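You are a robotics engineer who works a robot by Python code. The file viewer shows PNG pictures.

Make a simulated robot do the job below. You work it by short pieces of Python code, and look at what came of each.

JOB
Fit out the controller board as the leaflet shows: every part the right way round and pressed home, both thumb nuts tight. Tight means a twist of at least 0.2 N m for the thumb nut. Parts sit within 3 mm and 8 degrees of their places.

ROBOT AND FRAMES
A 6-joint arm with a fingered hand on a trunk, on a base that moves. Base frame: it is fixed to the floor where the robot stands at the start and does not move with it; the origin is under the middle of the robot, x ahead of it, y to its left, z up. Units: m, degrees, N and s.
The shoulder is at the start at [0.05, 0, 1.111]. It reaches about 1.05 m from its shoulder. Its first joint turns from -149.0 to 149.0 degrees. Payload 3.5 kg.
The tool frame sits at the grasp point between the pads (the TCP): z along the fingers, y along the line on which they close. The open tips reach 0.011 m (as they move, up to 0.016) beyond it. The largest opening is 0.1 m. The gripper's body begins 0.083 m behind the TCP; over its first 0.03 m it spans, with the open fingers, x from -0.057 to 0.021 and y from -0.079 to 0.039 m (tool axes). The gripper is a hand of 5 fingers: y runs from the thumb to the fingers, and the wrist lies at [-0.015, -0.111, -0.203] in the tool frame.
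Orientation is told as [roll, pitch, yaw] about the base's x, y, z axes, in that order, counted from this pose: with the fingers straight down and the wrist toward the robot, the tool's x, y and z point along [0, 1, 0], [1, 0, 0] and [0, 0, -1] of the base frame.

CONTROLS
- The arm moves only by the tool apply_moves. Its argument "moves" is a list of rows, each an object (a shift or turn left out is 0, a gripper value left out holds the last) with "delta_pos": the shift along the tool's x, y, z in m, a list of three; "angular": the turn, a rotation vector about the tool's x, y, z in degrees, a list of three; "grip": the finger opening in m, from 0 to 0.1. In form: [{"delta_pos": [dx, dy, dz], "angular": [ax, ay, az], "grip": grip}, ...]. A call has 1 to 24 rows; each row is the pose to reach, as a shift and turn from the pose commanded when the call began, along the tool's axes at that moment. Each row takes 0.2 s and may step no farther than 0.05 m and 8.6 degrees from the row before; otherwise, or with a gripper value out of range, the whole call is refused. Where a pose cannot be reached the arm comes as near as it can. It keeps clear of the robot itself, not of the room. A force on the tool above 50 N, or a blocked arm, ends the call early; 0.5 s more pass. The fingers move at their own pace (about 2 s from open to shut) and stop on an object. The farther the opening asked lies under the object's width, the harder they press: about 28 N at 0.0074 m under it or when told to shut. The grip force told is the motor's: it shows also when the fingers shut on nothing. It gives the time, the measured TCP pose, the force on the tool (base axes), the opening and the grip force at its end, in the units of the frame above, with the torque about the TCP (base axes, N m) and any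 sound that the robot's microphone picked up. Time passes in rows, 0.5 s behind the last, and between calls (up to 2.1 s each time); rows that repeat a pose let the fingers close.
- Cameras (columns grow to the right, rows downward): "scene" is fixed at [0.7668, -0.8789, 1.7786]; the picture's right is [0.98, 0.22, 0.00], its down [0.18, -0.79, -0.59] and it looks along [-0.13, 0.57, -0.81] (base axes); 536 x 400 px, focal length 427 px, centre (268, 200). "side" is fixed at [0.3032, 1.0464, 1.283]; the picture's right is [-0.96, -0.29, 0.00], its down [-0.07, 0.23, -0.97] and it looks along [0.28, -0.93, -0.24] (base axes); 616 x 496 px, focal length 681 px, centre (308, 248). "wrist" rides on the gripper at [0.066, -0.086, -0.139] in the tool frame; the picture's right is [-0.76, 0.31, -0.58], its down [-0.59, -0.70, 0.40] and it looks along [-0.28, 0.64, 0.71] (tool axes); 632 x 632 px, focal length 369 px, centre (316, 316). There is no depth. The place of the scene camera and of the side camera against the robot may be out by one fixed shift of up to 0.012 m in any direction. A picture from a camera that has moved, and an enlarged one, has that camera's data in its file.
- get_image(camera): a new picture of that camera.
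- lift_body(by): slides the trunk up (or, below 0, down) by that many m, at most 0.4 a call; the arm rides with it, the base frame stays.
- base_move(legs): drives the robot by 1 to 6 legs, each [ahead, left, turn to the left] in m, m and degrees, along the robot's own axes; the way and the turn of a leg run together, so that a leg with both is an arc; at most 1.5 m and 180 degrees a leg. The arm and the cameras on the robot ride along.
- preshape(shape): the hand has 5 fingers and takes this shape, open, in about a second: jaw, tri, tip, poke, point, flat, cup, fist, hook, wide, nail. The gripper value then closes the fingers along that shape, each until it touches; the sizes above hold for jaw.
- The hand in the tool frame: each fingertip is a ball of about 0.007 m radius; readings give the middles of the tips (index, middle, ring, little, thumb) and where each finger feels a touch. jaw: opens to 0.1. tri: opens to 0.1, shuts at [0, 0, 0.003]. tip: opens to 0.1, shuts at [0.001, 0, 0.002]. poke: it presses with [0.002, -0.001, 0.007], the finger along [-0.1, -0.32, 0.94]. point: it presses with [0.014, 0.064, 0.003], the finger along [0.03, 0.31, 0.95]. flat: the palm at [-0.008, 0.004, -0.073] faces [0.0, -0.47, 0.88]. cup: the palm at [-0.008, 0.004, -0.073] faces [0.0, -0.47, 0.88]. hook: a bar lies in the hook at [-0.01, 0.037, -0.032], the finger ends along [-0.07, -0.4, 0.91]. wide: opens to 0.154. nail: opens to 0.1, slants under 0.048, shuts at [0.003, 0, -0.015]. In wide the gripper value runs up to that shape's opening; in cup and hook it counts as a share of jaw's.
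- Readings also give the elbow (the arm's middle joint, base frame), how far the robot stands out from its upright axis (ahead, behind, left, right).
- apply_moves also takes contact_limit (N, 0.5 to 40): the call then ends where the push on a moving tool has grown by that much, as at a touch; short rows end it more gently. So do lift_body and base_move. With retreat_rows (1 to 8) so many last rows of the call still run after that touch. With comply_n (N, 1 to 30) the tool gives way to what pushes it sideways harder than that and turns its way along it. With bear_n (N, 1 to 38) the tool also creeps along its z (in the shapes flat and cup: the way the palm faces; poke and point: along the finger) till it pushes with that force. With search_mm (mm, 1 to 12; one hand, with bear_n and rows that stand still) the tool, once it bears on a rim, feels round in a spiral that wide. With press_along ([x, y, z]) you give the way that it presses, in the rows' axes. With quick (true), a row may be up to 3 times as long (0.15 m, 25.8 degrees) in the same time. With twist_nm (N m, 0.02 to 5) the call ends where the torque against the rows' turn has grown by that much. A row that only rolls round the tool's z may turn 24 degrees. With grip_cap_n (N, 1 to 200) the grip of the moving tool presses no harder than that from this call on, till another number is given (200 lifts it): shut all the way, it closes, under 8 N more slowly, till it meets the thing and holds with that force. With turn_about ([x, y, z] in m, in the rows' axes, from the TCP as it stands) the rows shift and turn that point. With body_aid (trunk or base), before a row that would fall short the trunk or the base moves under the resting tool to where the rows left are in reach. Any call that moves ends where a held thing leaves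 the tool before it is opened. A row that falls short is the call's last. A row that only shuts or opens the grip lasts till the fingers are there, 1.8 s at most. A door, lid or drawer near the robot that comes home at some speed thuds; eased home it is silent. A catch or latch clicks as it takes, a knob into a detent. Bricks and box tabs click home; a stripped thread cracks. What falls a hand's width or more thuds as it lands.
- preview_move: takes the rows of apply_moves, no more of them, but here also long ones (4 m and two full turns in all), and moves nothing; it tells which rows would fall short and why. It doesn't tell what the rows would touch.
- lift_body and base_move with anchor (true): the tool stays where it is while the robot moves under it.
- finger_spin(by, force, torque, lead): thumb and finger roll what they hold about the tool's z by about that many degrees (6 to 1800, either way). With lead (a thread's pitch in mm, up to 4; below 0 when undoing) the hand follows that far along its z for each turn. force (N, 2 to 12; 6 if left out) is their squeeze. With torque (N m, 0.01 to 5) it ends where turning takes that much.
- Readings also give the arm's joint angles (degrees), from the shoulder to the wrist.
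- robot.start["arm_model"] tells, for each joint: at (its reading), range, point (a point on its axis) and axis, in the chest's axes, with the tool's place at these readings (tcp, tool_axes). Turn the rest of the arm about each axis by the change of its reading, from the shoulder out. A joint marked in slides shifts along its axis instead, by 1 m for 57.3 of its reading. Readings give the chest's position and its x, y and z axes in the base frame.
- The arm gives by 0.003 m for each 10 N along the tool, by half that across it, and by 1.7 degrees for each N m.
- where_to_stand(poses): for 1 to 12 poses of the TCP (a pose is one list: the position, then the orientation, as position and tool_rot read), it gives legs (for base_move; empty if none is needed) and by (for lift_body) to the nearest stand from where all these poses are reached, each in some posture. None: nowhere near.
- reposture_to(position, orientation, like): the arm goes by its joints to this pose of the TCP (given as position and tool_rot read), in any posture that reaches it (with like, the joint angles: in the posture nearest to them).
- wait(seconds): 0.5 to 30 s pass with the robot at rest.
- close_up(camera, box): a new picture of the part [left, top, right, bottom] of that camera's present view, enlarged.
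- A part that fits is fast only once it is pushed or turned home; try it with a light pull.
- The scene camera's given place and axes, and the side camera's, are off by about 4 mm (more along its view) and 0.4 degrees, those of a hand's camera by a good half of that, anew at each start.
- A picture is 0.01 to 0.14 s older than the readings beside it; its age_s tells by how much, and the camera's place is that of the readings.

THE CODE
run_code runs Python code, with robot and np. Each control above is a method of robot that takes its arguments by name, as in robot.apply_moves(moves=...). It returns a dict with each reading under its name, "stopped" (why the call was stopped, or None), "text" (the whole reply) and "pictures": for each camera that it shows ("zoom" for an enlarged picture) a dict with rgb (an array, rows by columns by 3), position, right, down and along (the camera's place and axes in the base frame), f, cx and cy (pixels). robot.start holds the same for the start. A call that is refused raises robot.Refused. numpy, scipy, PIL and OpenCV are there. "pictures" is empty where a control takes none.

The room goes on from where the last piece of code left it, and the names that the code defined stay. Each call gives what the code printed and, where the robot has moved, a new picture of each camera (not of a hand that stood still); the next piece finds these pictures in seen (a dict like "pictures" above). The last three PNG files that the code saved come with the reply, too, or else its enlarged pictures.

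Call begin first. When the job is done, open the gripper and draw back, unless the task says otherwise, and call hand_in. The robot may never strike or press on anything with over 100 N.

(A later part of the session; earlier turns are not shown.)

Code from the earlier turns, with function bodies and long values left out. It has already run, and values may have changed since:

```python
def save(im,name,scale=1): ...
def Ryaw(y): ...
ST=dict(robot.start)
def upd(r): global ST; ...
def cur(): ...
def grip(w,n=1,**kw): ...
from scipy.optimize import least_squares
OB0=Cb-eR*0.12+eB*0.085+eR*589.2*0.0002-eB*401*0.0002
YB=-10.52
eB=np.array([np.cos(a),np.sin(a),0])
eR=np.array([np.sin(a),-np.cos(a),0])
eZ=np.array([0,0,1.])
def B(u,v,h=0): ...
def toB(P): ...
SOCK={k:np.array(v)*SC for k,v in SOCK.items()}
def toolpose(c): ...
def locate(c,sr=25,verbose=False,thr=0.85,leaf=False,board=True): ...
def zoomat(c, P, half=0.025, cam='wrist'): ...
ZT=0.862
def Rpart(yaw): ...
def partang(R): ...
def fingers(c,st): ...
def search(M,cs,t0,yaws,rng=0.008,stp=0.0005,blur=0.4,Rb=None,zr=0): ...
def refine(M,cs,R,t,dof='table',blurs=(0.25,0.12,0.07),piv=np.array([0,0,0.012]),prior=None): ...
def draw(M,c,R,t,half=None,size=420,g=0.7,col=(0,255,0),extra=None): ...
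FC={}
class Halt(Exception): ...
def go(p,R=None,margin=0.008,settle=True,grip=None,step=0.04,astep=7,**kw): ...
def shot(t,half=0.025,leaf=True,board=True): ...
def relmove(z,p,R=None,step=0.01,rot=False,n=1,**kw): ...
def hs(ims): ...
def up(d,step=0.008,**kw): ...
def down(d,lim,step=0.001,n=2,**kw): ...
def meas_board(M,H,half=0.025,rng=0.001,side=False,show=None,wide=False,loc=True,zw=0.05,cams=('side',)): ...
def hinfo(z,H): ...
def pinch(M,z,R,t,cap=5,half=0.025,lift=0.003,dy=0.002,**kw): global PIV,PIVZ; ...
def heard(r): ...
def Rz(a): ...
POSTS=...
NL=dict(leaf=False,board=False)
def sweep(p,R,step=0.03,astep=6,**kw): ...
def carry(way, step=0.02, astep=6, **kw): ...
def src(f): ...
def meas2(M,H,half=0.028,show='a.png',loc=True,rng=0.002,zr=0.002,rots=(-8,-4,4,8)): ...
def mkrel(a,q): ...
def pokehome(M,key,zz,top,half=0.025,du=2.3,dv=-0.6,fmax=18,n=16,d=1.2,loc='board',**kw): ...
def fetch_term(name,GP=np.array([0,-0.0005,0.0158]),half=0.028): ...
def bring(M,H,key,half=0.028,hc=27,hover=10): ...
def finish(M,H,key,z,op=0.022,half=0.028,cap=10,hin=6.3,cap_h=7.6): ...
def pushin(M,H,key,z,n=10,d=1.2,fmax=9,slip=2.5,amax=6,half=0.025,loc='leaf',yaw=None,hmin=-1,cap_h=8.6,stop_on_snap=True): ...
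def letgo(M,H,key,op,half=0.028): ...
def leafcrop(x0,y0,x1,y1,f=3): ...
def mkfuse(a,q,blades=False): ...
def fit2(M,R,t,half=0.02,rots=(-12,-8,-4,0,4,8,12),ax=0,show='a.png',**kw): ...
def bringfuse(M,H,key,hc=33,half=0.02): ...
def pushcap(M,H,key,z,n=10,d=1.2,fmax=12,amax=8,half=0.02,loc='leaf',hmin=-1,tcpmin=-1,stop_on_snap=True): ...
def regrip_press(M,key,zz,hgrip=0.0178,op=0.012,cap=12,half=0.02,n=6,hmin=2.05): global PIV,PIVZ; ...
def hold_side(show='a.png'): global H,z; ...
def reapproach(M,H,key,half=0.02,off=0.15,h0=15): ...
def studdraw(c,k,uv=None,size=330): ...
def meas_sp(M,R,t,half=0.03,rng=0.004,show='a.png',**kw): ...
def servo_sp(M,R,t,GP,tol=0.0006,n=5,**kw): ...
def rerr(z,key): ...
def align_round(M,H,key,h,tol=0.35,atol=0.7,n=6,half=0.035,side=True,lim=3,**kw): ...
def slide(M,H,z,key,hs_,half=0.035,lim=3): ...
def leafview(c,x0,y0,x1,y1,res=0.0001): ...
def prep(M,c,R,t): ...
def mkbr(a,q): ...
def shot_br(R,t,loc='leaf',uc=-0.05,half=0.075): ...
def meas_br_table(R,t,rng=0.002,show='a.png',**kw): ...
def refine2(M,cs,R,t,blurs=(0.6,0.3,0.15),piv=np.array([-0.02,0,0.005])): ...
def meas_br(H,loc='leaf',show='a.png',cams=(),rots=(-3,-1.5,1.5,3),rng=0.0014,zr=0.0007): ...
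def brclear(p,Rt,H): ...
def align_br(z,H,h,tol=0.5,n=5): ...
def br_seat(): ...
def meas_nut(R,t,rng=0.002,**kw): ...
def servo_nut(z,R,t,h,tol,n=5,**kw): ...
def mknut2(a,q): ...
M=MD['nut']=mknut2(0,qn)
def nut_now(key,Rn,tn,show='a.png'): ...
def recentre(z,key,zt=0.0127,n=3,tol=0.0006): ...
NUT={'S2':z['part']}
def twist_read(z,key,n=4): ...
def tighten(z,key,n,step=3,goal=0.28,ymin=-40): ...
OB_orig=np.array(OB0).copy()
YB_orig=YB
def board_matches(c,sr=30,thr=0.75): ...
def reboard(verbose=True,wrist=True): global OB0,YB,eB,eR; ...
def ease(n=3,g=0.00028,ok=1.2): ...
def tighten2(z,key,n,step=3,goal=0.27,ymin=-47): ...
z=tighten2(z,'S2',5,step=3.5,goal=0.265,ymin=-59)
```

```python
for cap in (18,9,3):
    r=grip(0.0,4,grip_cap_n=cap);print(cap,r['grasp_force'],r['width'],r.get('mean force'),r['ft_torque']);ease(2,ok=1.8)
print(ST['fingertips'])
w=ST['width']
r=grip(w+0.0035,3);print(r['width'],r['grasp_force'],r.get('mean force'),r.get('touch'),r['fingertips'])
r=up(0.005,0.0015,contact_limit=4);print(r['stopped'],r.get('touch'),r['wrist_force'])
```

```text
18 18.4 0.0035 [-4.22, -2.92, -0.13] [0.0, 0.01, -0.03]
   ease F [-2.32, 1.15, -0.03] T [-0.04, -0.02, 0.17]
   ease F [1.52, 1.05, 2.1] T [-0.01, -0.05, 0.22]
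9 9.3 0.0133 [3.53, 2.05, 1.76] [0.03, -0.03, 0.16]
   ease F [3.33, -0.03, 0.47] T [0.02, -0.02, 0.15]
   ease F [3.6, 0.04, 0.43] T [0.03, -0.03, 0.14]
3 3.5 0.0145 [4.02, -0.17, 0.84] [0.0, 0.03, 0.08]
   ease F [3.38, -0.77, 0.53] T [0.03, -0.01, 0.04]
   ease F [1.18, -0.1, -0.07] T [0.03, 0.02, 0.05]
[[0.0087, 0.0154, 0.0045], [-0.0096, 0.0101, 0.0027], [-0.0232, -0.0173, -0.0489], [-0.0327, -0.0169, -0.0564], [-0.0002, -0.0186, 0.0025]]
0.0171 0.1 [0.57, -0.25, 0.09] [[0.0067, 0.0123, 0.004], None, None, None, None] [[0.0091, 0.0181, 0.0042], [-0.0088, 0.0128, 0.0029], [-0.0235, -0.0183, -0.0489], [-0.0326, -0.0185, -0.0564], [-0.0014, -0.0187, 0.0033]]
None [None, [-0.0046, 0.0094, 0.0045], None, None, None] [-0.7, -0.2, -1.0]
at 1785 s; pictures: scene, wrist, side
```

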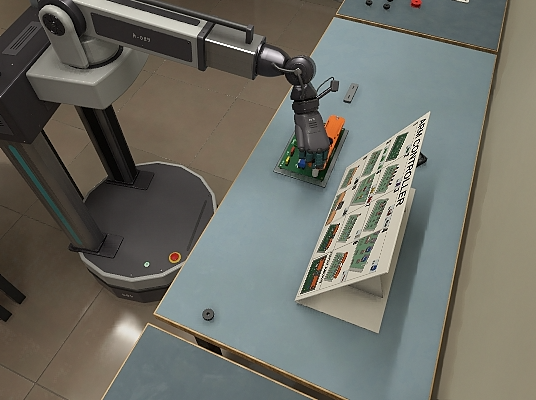

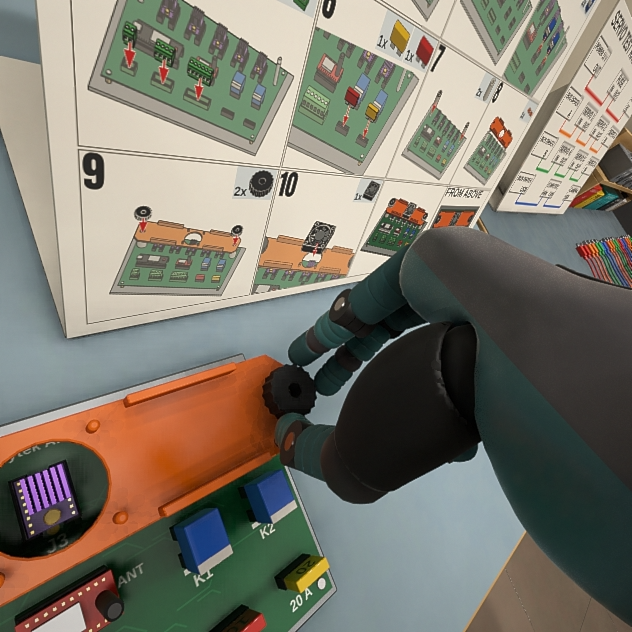

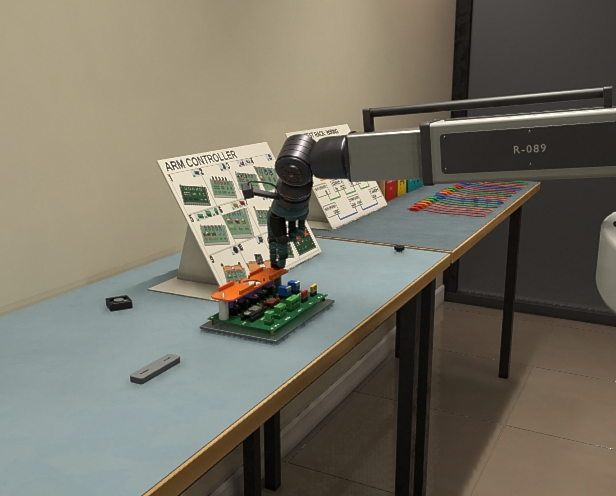

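```python
r=up(0.005,0.0015,contact_limit=4);grip(0.036,2);r=up(0.025,0.008,contact_limit=4);print(r['stopped'])
reboard()
Rn,tn=z['part'];z=nut_now('S2',Rn,tn);NUT['S2']=z['part'];print('yaw rel. board',partang(z['part'][0])[2]-YB)
```

```text
None
board: from the start [1.37 3.02 0.  ] mm 1.05 deg; n 11 res 0.014
S2 off [ 0.02  0.14 39.22] tilt(u,v) [ 0.03 -0.1 ] score 0.544 n 39 F [0.0, 0.5, 0.0] w 0.033 gf 0.1
   yaw -5.7 nut in tool [ 5.58 -1.48 46.14]
yaw rel. board 3.8026253448428218
at 1789 s; pictures: scene, wrist, side, a.png
```

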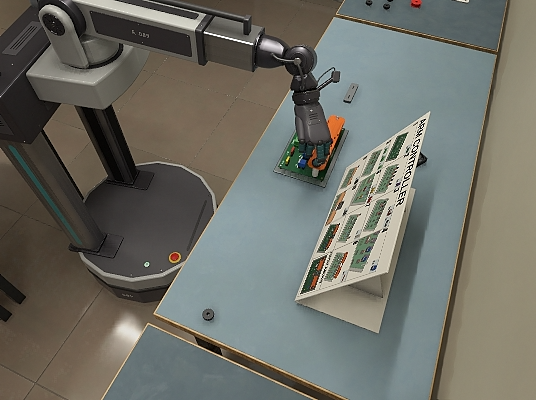

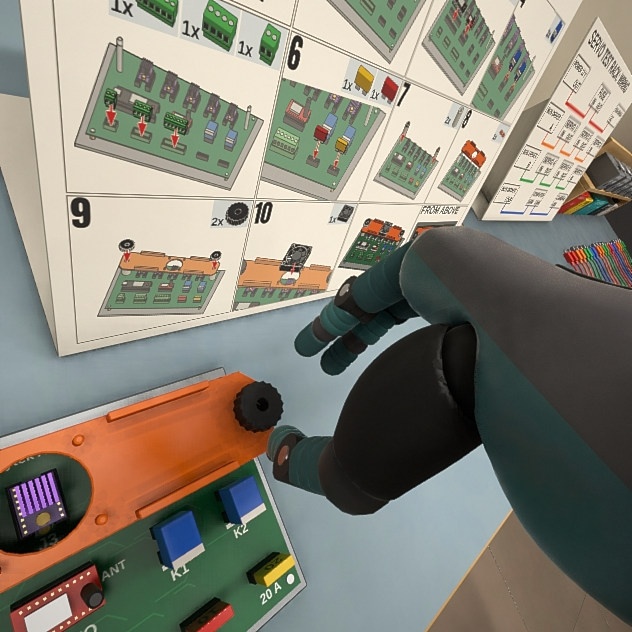

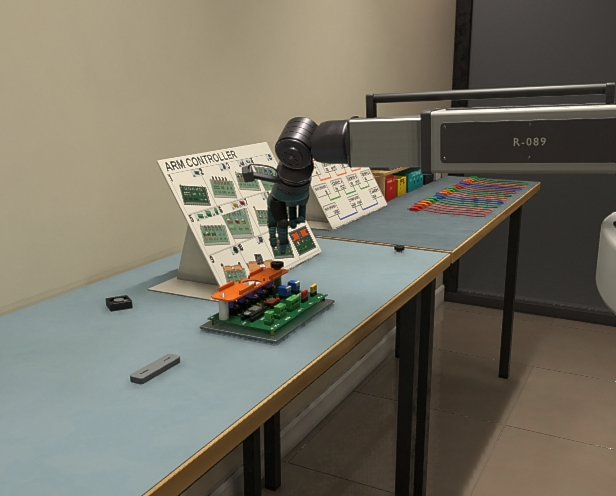

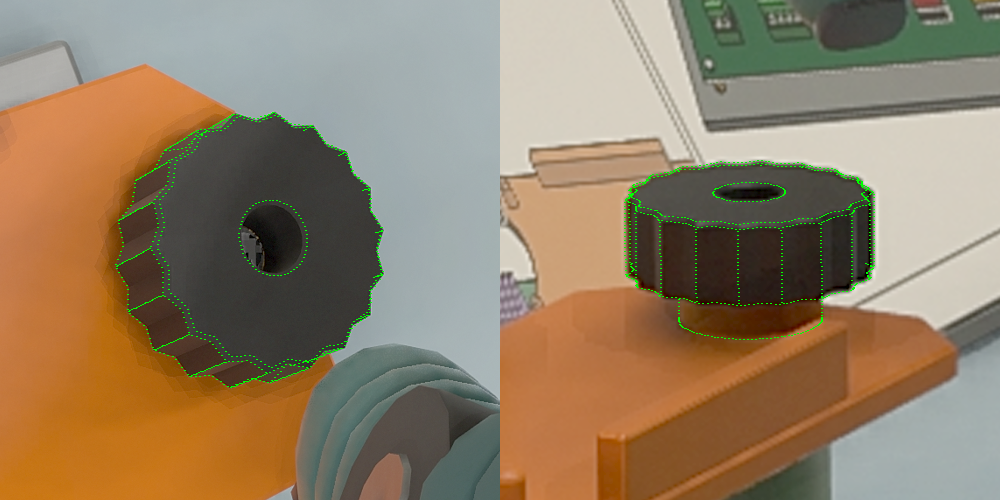

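```python
POSTS['S2']=(B(94,38,0),0.9355,0.013);POSTS['br5']=(B(70,38,0),0.9295,0.026)
p,Rt=cur();go(p+[-0.01,0,0.02],Ryaw(-15))
r=upd(robot.preshape(shape='tip'));grip(0.04,2)
t=np.array([0.569,-0.571,ZT]);R=Rpart(0)
sweep(np.array([0.62,-0.36,0.985]),Ryaw(-25))
sweep(t+[0,0,0.09],Ryaw(-25))
go(t+[0,0,0.04],Ryaw(-25),step=0.02)
z=shot(t-[0,0,0.006],0.028,board=False)
b=search(M,[z],t,np.arange(-10,10,2),0.006,Rb=lambda y:Rz(y)@R);R,t,s=refine(M,[z],b[0][2],b[0][3],'table');print(t,s,z['n'])
save(draw(M,z,R,t,size=600,half=22,g=0.5),'a.png')
```

```text
locate: few 1
[ 0.5667 -0.5698  0.862 ] 0.5908632071920613 1
at 1805 s; pictures: scene, wrist, side, a.png
```

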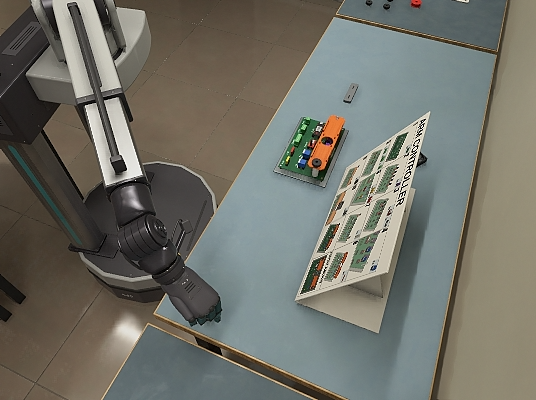

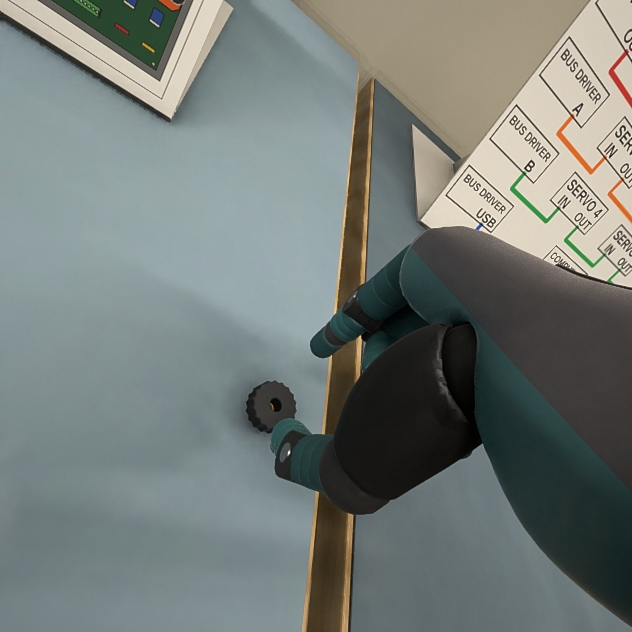

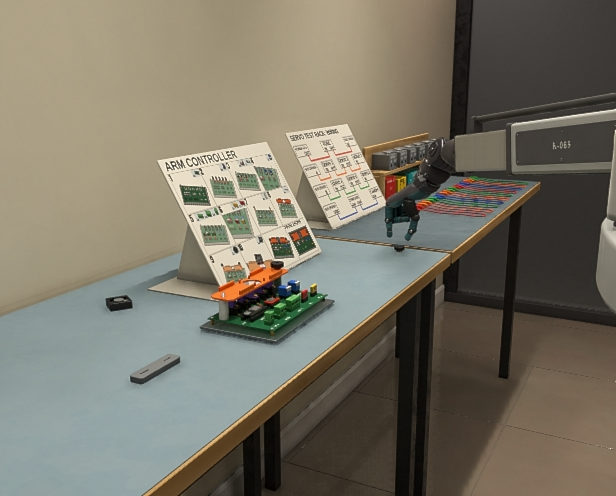

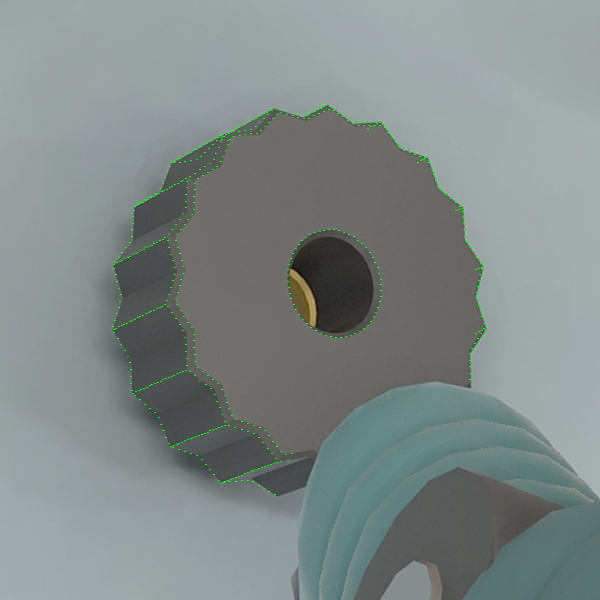

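```python
print(ST['fingertips'],ST['width'])
grip(0.05,2);print(ST['fingertips'],ST['width'])
grip(0.04,3);print(ST['fingertips'],ST['width'])
z,R,t=meas_nut(R,t,**NL)
z,R,t=servo_nut(z,R,t,0.021,0.0012,**NL)
```

```text
[[0.0001, 0.0293, 0.0045], [-0.0068, -0.0148, -0.0393], [-0.0227, -0.018, -0.0479], [-0.0325, -0.0164, -0.0564], [-0.0005, -0.0229, 0.0014]] 0.0461
[[0.0002, 0.0329, 0.0039], [-0.0078, -0.0124, -0.0333], [-0.0242, -0.0174, -0.0417], [-0.0337, -0.0167, -0.0504], [0.0003, -0.0333, 0.0028]] 0.054
[[-0.0003, 0.0268, 0.0037], [-0.0091, -0.0126, -0.0325], [-0.0236, -0.0163, -0.0399], [-0.0329, -0.0156, -0.0487], [-0.0003, -0.0288, 0.0028]] 0.0385
nut in tool [ 0.67  0.37 21.19] [ 0.5688 -0.571   0.862 ] 0.57 0 None
at 1811 s; pictures: scene, wrist, side, a.png
```

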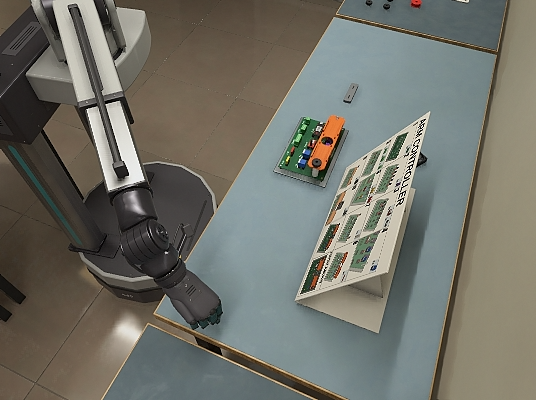

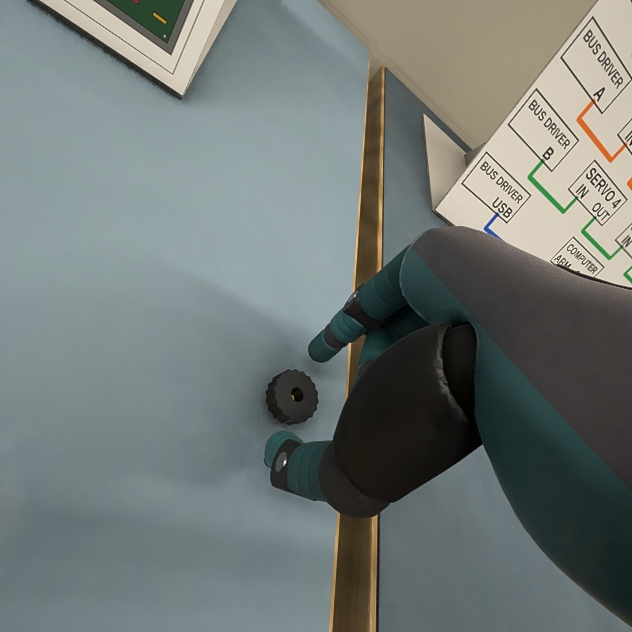

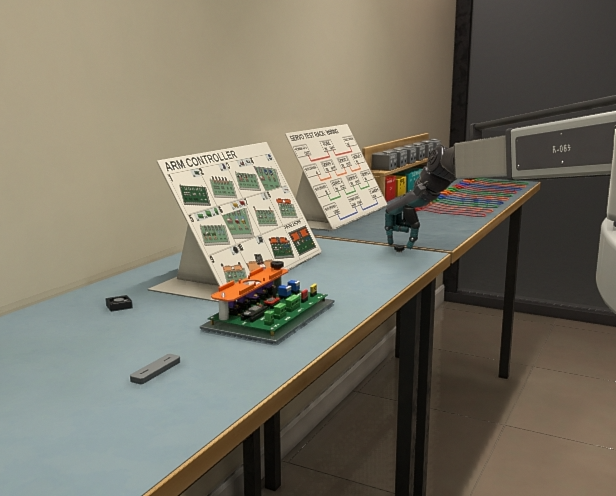

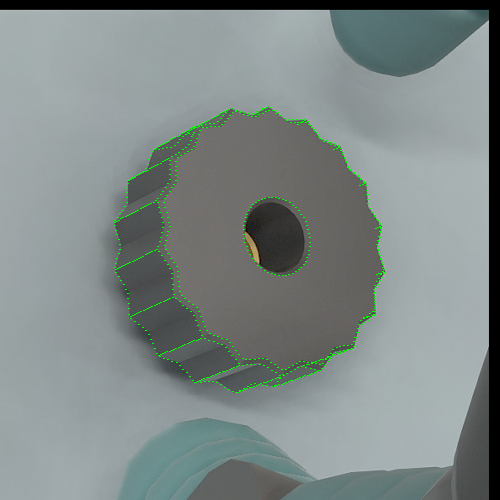

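```python
z,R,t=servo_nut(z,R,t,0.0125,0.0007,**NL)
R2,t2,s=refine(M,[z],R,t,'tablez');p,Rt=toolpose(z);print('free z fit',(Rt.T@(t2-p)*1000).round(2),s,ST.get('touch'))
q=zoomat(FC['side'],t+[0,0,0.01],0.035,'side');q['caps']=z['caps']
save(draw(M,q,R,t,size=500,half=40,g=0.6),'b.png')
```

```text
nut in tool [ 0.86  0.13 13.19] [ 0.5687 -0.5704  0.862 ] 0.53 0 None
free z fit [ 0.59  0.46 13.79] 0.5446899042520839 None
at 1814 s; pictures: scene, wrist, side, a.png, b.png
```

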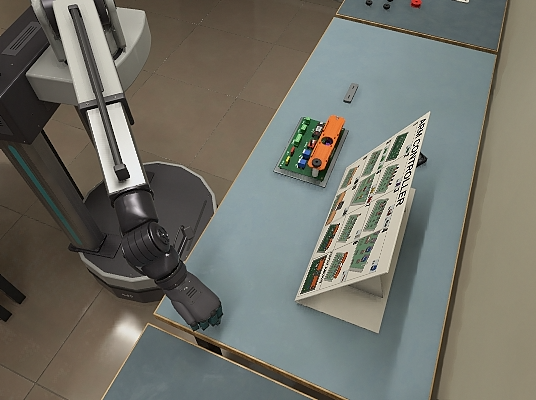

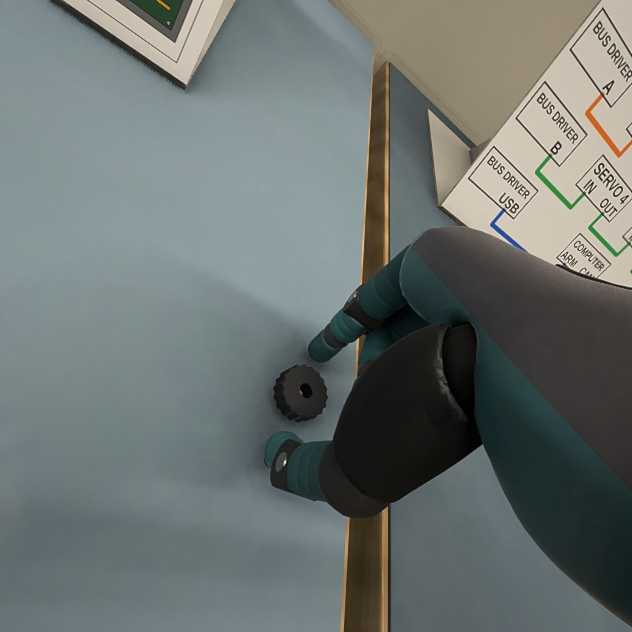

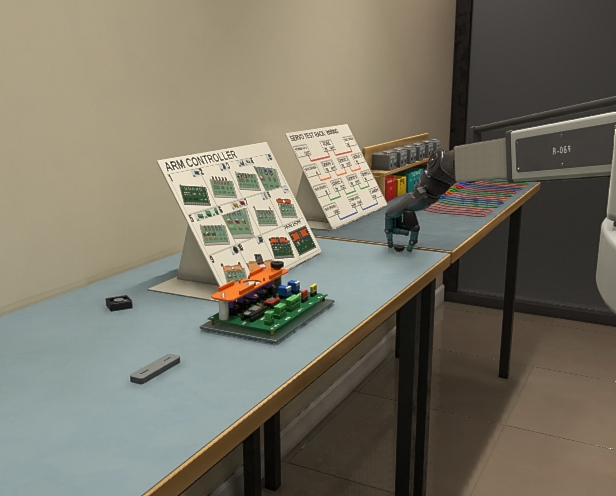

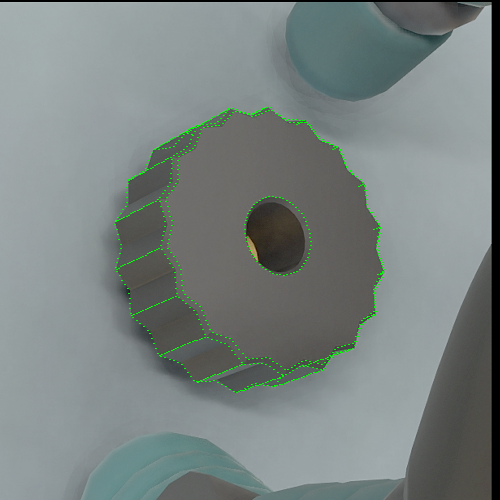

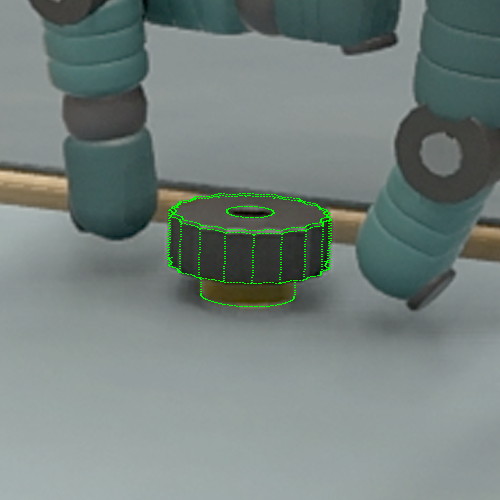

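```python
down(0.0011,2.5,step=0.0006)
z,R,t=meas_nut(R,t,**NL);p,Rt=toolpose(z);print((Rt.T@(t-p)*1000).round(2),ST.get('touch'))
z,H=pinch(M,z,R,t,cap=4,dy=0.0,half=0.025)
z,H=meas2(M,H,half=0.025,loc=False);hinfo(z,H);print(ST['fingertips'])
```

```text
down [0.5666, -0.5716, 0.8741] F [0.24, -0.03, 0.06] None []
[ 1.82  0.65 11.52] None
hold [ 1.85 -1.63 11.56] ang [-0.15  0.27 -3.74] score 0.566 w 0.0192 gf 3.7 touch [[0.0011, 0.0114, 0.0027], [-0.0005, -0.0138, 0.0019]]
hold [ 1.35 -0.98 12.51] ang [-0.67  0.03 -3.81] score 0.526 w 0.0192 gf 3.7 touch [[0.0011, 0.0114, 0.0027], [-0.0005, -0.0138, 0.0019]]
[[0.0006, 0.0163, 0.003], [-0.0079, -0.0152, -0.0428], [-0.0228, -0.0187, -0.0498], [-0.0317, -0.0172, -0.0582], [-0.0005, -0.0197, 0.0023]]
at 1817 s; pictures: scene, wrist, side, a.png
```

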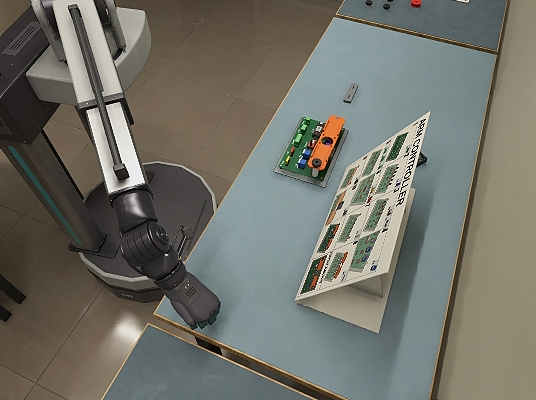

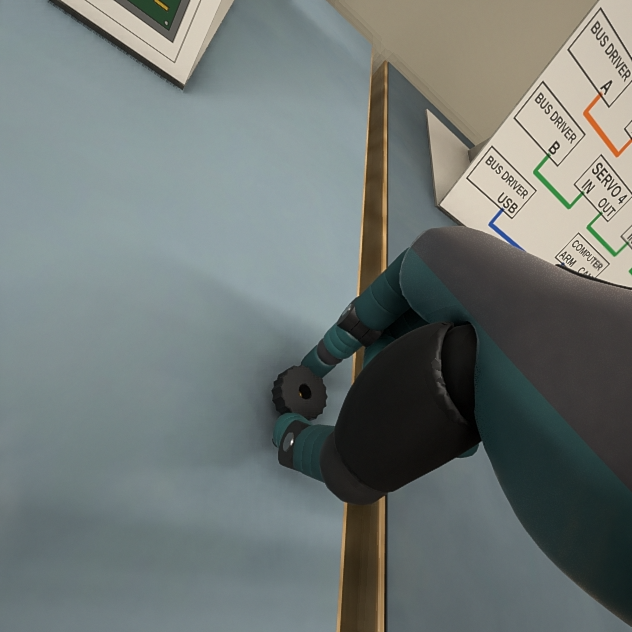

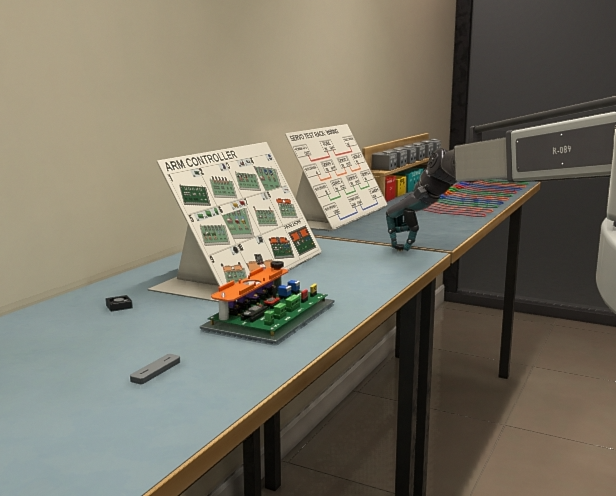

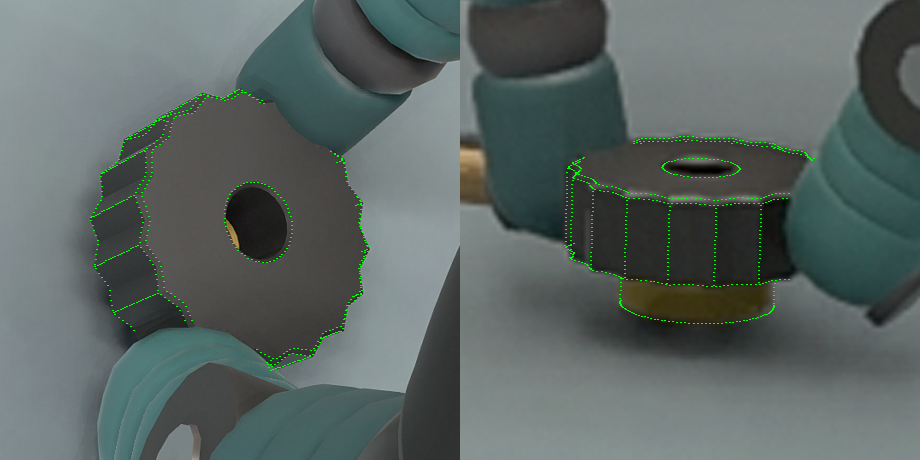

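```python
up(0.015,0.005)
POSTS.pop('S1');POSTS.pop('br0')
p,Rt=cur();Rf=Rz(YB+25)@Rt;pt=B(-93.9,37.9,59)-Rf@H[1]
carry([([0.63,-0.40,0.90],-18)],step=0.015)
z,H=meas2(M,H,half=0.025,loc='leaf');hinfo(z,H)
if z['score']<0.45 or abs(H[1][0])>0.004: raise Halt('hold')
carry([([0.68,-0.25,pt[2]+0.012],YB),(pt+[0,-0.02,0.010],YB),(pt,YB)],step=0.015)
z,H=meas2(M,H,half=0.025,loc='leaf');rerr(z,'S1');hinfo(z,H)
z,H=align_round(M,H,'S1',51,tol=0.5,atol=1.2,half=0.025)
```

```text
hold [ 2.12 -1.3  12.04] ang [ 0.02 -0.06  1.01] score 0.582 w 0.0191 gf 3.6 touch [[0.0008, 0.0113, 0.0031], [0.0015, -0.0142, 0.0033]]
S1 off [-0.8  -0.75 60.42] tilt(u,v) [-0.23  0.09] score 0.561 n 5 F [-0.2, -0.14, -0.27] w 0.019 gf 4.0
hold [ 1.79 -1.37 12.06] ang [-0.18  0.17 11.26] score 0.561 w 0.019 gf 4.0 touch [[0.001, 0.0111, 0.0041], [-0.0002, -0.0138, 0.0025]]
S1 off [-0.93 -0.87 60.6 ] tilt(u,v) [0.01 0.16] score 0.557 n 5 F [-0.2, -0.14, -0.27] w 0.019 gf 4.0
S1 off [ 0.47 -0.46 51.25] tilt(u,v) [0.09 0.07] score 0.561 n 5 F [0.0, -1.4, 0.4] w 0.019 gf 3.3
at 1831 s; pictures: scene, wrist, side, a.png
```

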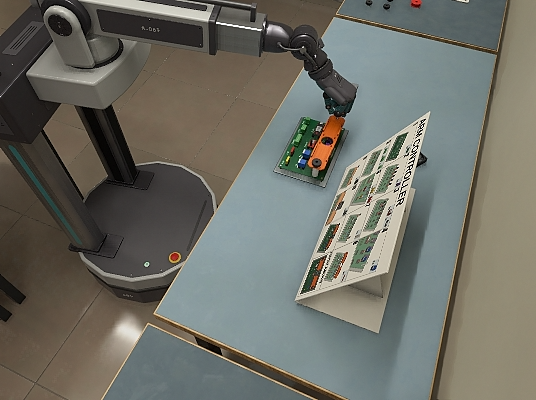

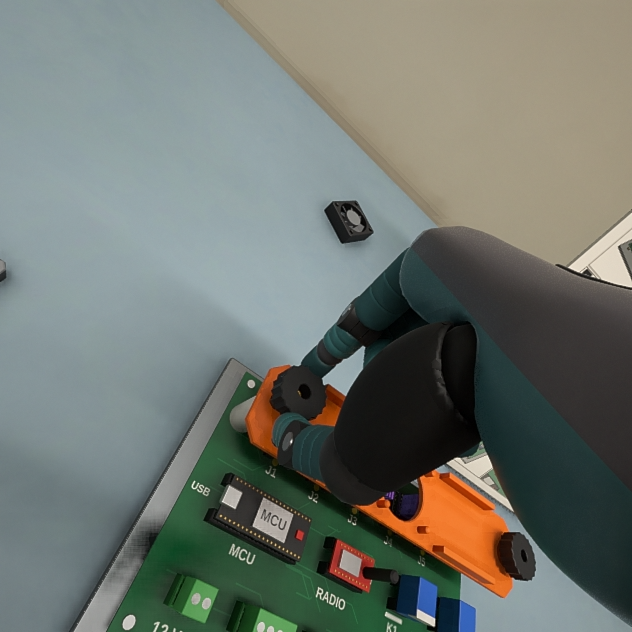

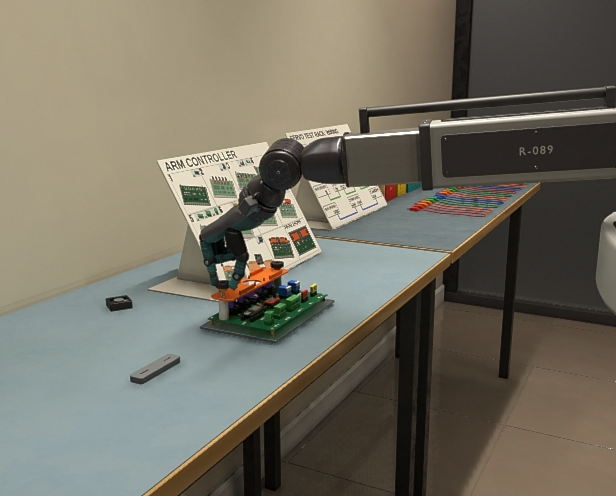

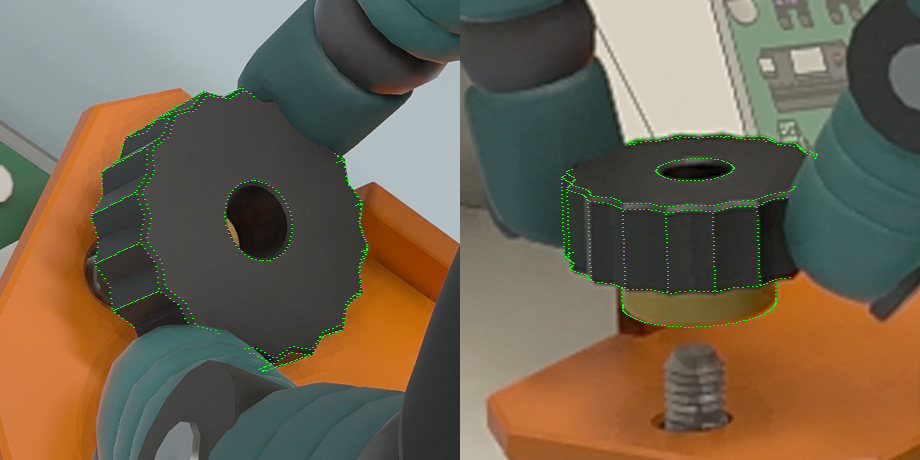

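```python
z,H=align_round(M,H,'S1',48.5,tol=0.45,atol=1.2,half=0.025,n=5)
p,Rt=toolpose(z);b,tl=rerr(z,'S1')
if abs(b[:2]).max()<0.8:
    r=relmove(z,p-(eR*b[0]*.7+eB*b[1]*.7)/1000-eZ*(b[2]-43.2)/1000,step=0.0008,contact_limit=2.5,n=2);print(heard(r))
    z,H=meas_board(M,H,half=0.025,side=True,loc='leaf',zw=0.003,wide=True,show='a.png');b,tl=rerr(z,'S1');hinfo(z,H)
    if b[2]<45 and not r['stopped']:
        p,Rt=toolpose(z);r=relmove(z,p-eZ*0.0025,step=0.0006,contact_limit=2.5,n=2)
        z,H=meas_board(M,H,half=0.025,side=True,loc='leaf',zw=0.003,wide=True,show='a.png');b,tl=rerr(z,'S1');hinfo(z,H)
```

```text
S1 off [ 0.49 -0.49 51.33] tilt(u,v) [-0.07  0.02] score 0.562 n 5 F [0.0, -1.4, 0.4] w 0.019 gf 3.3
S1 off [-0.96  0.32 48.58] tilt(u,v) [0.03 0.16] score 0.558 n 5 F [0.0, -0.3, -0.1] w 0.019 gf 3.8
S1 off [ 0.27  0.14 48.53] tilt(u,v) [0.1  0.09] score 0.555 n 5 F [1.6, -0.2, 0.0] w 0.019 gf 3.2
S1 off [ 0.27  0.14 48.53] tilt(u,v) [0.1  0.09] score 0.555 n 5 F [1.6, -0.2, 0.0] w 0.019 gf 3.2

S1 off [-0.07 -0.03 43.24] tilt(u,v) [0.18 0.24] score 0.54 n 5 F [0.62, 0.84, 0.74] w 0.0191 gf 4.4
hold [ 2.31 -1.61 11.49] ang [ 0.25  0.16 11.42] score 0.54 w 0.0191 gf 4.4 touch [[0.0007, 0.0111, 0.0029], [0.0001, -0.0143, 0.0027]]
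STOP stopped in row 4: the force on the tool changed by as much as was asked; the commanded pose now lies on the row's line, as far along as the tool got
S1 off [-0.07 -0.06 43.26] tilt(u,v) [0.21 0.21] score 0.531 n 5 F [1.4, 0.5, 1.9] w 0.0197 gf 4.0
hold [ 2.46 -1.32 11.08] ang [ 0.27  0.12 11.44] score 0.531 w 0.0197 gf 4.0 touch [[0.0001, 0.0113, 0.0023], [-0.0002, -0.0131, 0.0031]]
at 1836 s; pictures: scene, wrist, side, a.png
```

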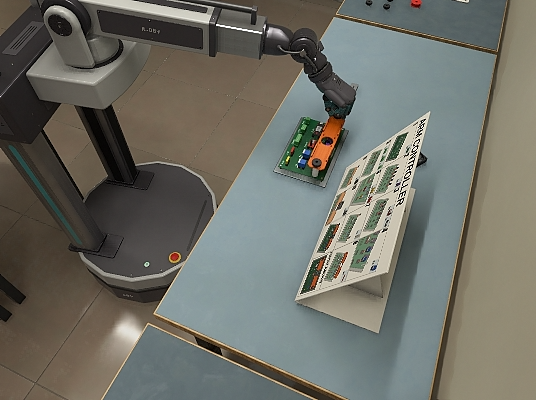

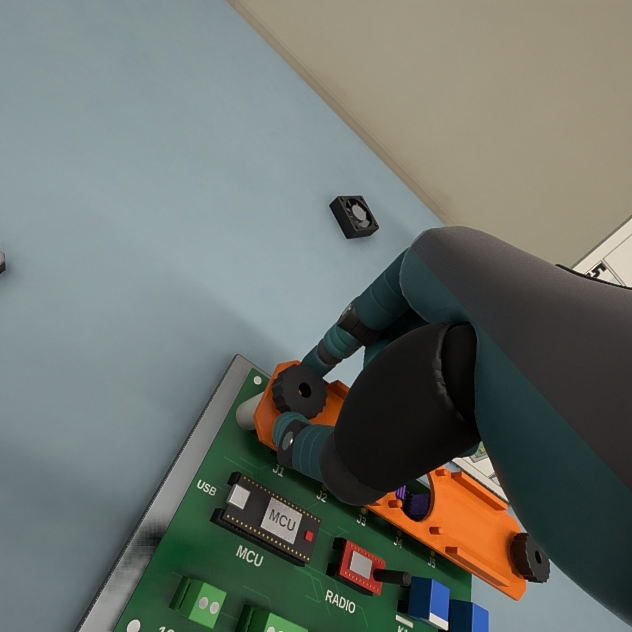

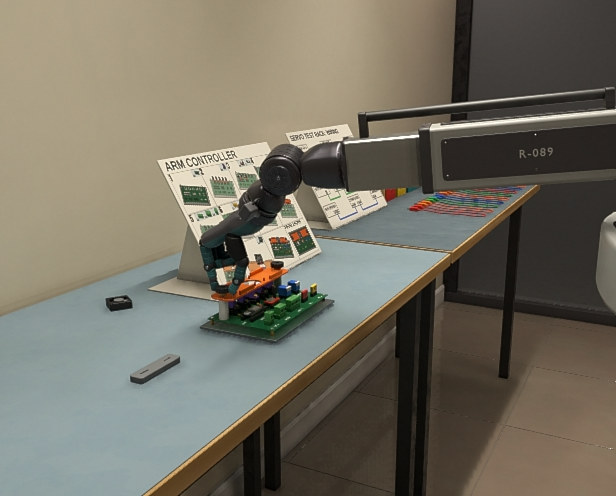

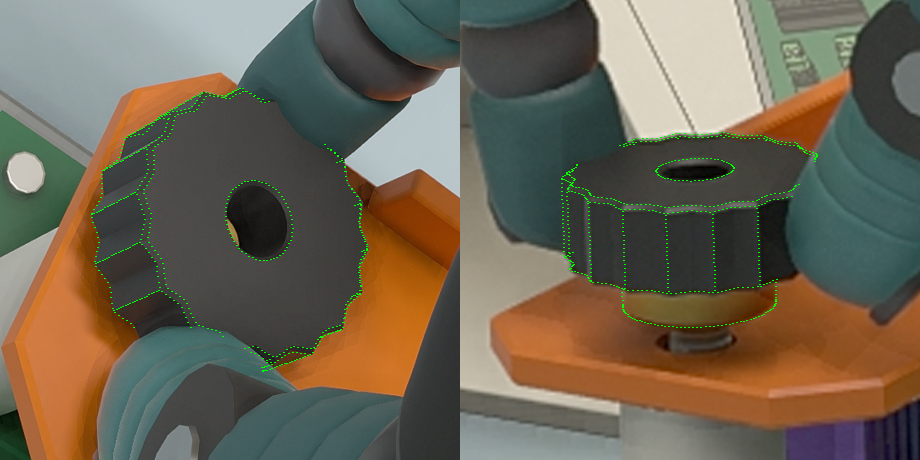

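```python
p,Rt=toolpose(z);relmove(z,p+Rt@[0.001,-0.0007,0],n=2)
Rn,tn=z['part']
r=upd(robot.finger_spin(by=300,force=5,torque=0.08,lead=1.45));print(r['text'].split('chest axes')[1])
z=nut_now('S1',Rn,tn)
if toB(z['part'][1])[2]<42.7:
    z=recentre(z,'S1')
    r=upd(robot.finger_spin(by=1000,force=5,torque=0.08,lead=1.45));print(r['text'].split('chest axes')[1],r['position'],r['tool_rot'])
    Rn,tn=z['part'];z=nut_now('S1',Rn,tn)
reboard()
```

```text
: [[1.0, 0.0097, 0.0006], [-0.0097, 1.0, -0.0007], [-0.0006, 0.0007, 1.0]]
fingers rolled: 301.0
strokes: 9
S1 off [ 0.13  0.15 41.94] tilt(u,v) [-0.04  0.13] score 0.544 n 4 F [0.3, -0.2, -0.5] w 0.0241 gf 0.1
   yaw 10.7 nut in tool [ 1.42 -0.36 11.66]
S1 off [-0.06 -0.06 42.15] tilt(u,v) [0.14 0.28] score 0.538 n 4 F [-0.8, -0.2, 0.4] w 0.0268 gf 0.1
   yaw 10.7 nut in tool [ 0.51 -0.87 11.4 ]
S1 off [-0.11  0.   42.1 ] tilt(u,v) [0.28 0.27] score 0.548 n 4 F [0.5, 0.6, 0.4] w 0.0274 gf 0.1
   yaw 10.9 nut in tool [ 0.33  0.17 12.65]
: [[1.0, 0.0098, 0.0006], [-0.0098, 1.0, -0.0007], [-0.0006, 0.0007, 1.0]]
fingers rolled: 812.0
strokes: 19
stopped: the twist at the wrist rose to the torque asked for [0.7645, 0.0436, 0.9331] [-0.4, -0.5, -9.7]
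S1 off [-0.03  0.02 39.32] tilt(u,v) [0.   0.15] score 0.555 n 4 F [-0.1, -0.2, 0.7] w 0.0438 gf 0.1
   yaw -0.1 nut in tool [ 4.36 -0.93 11.24]
locate: few 0
board: from the start [1.36 3.01 0.  ] mm 1.06 deg; n 15 res 0.012
at 1907 s; pictures: scene, wrist, side, a.png
```

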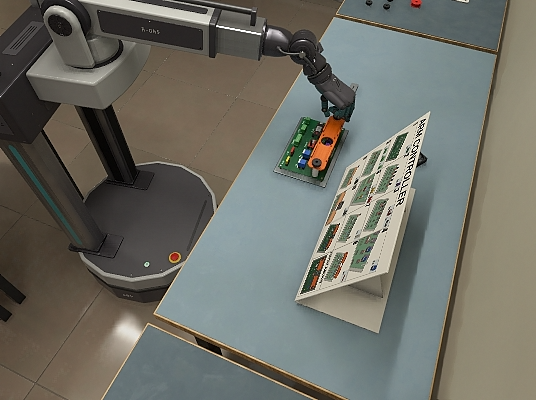

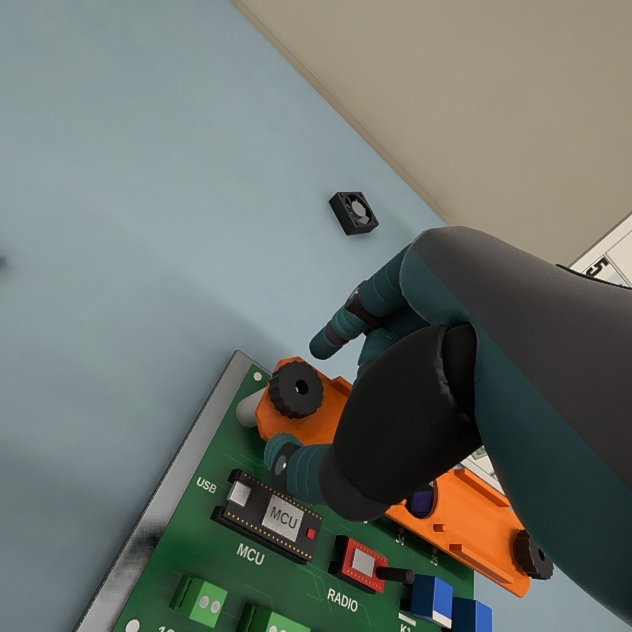

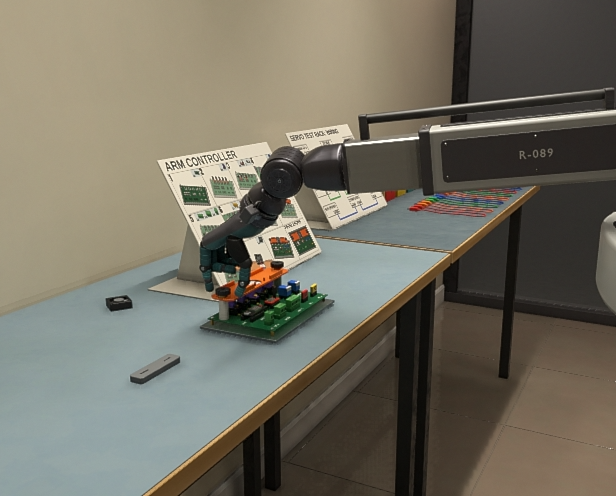

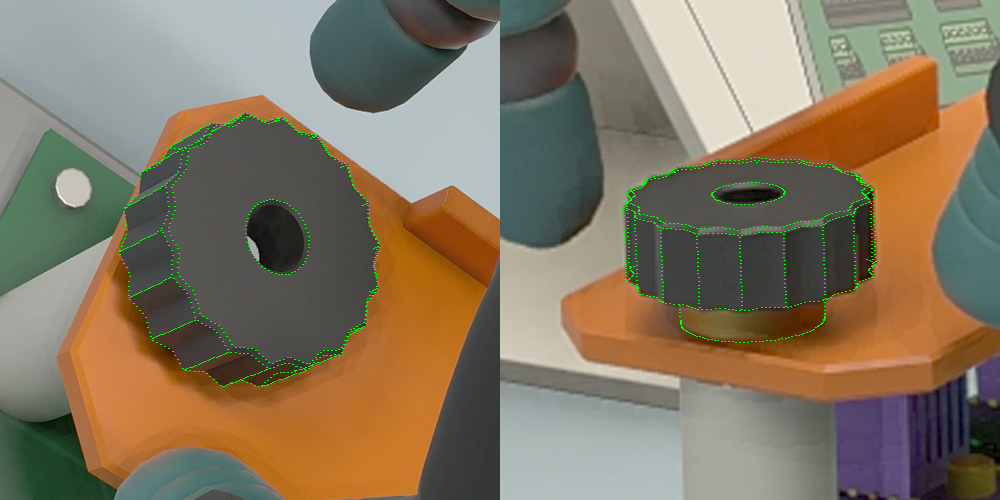

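```python
z=recentre(z,'S1')
r=upd(robot.finger_spin(by=180,force=12,torque=0.27,lead=1.45));print(r['text'].split('chest axes')[1],r['position'],r['tool_rot'])
reboard()
Rn,tn=z['part'];z=nut_now('S1',Rn,tn);NUT['S1']=z['part']
```

```text
S1 off [ 0.14  0.2  39.11] tilt(u,v) [-0.17 -0.07] score 0.552 n 4 F [-0.1, -0.1, -0.3] w 0.0438 gf 0.0
   yaw -0.1 nut in tool [ 0.93  0.93 13.5 ]
S1 off [ 0.06  0.09 39.15] tilt(u,v) [-0.16 -0.01] score 0.553 n 4 F [0.8, -0.5, -0.7] w 0.0438 gf 0.1
   yaw -0.1 nut in tool [ 0.22  0.61 13.3 ]
: [[1.0, 0.0098, 0.0006], [-0.0098, 1.0, -0.0007], [-0.0006, 0.0007, 1.0]]
fingers rolled: 73.0
strokes: 2
stopped: it turns too hard, or the strokes slip, at about 0.18 N m [0.7655, 0.0552, 0.9419] [-0.4, -0.4, 10.6]
locate: few 2
board: from the start [ 3.9  -1.01  0.  ] mm -1.13 deg; n 15 res 0.017
S1 off [-0.16 -0.09 39.36] tilt(u,v) [0.18 0.39] score 0.535 n 5 F [0.3, -0.2, -0.2] w 0.0372 gf 0.1
   yaw 2.4 nut in tool [-13.42   1.16  19.97]
at 1961 s; pictures: scene, wrist, side, a.png
```

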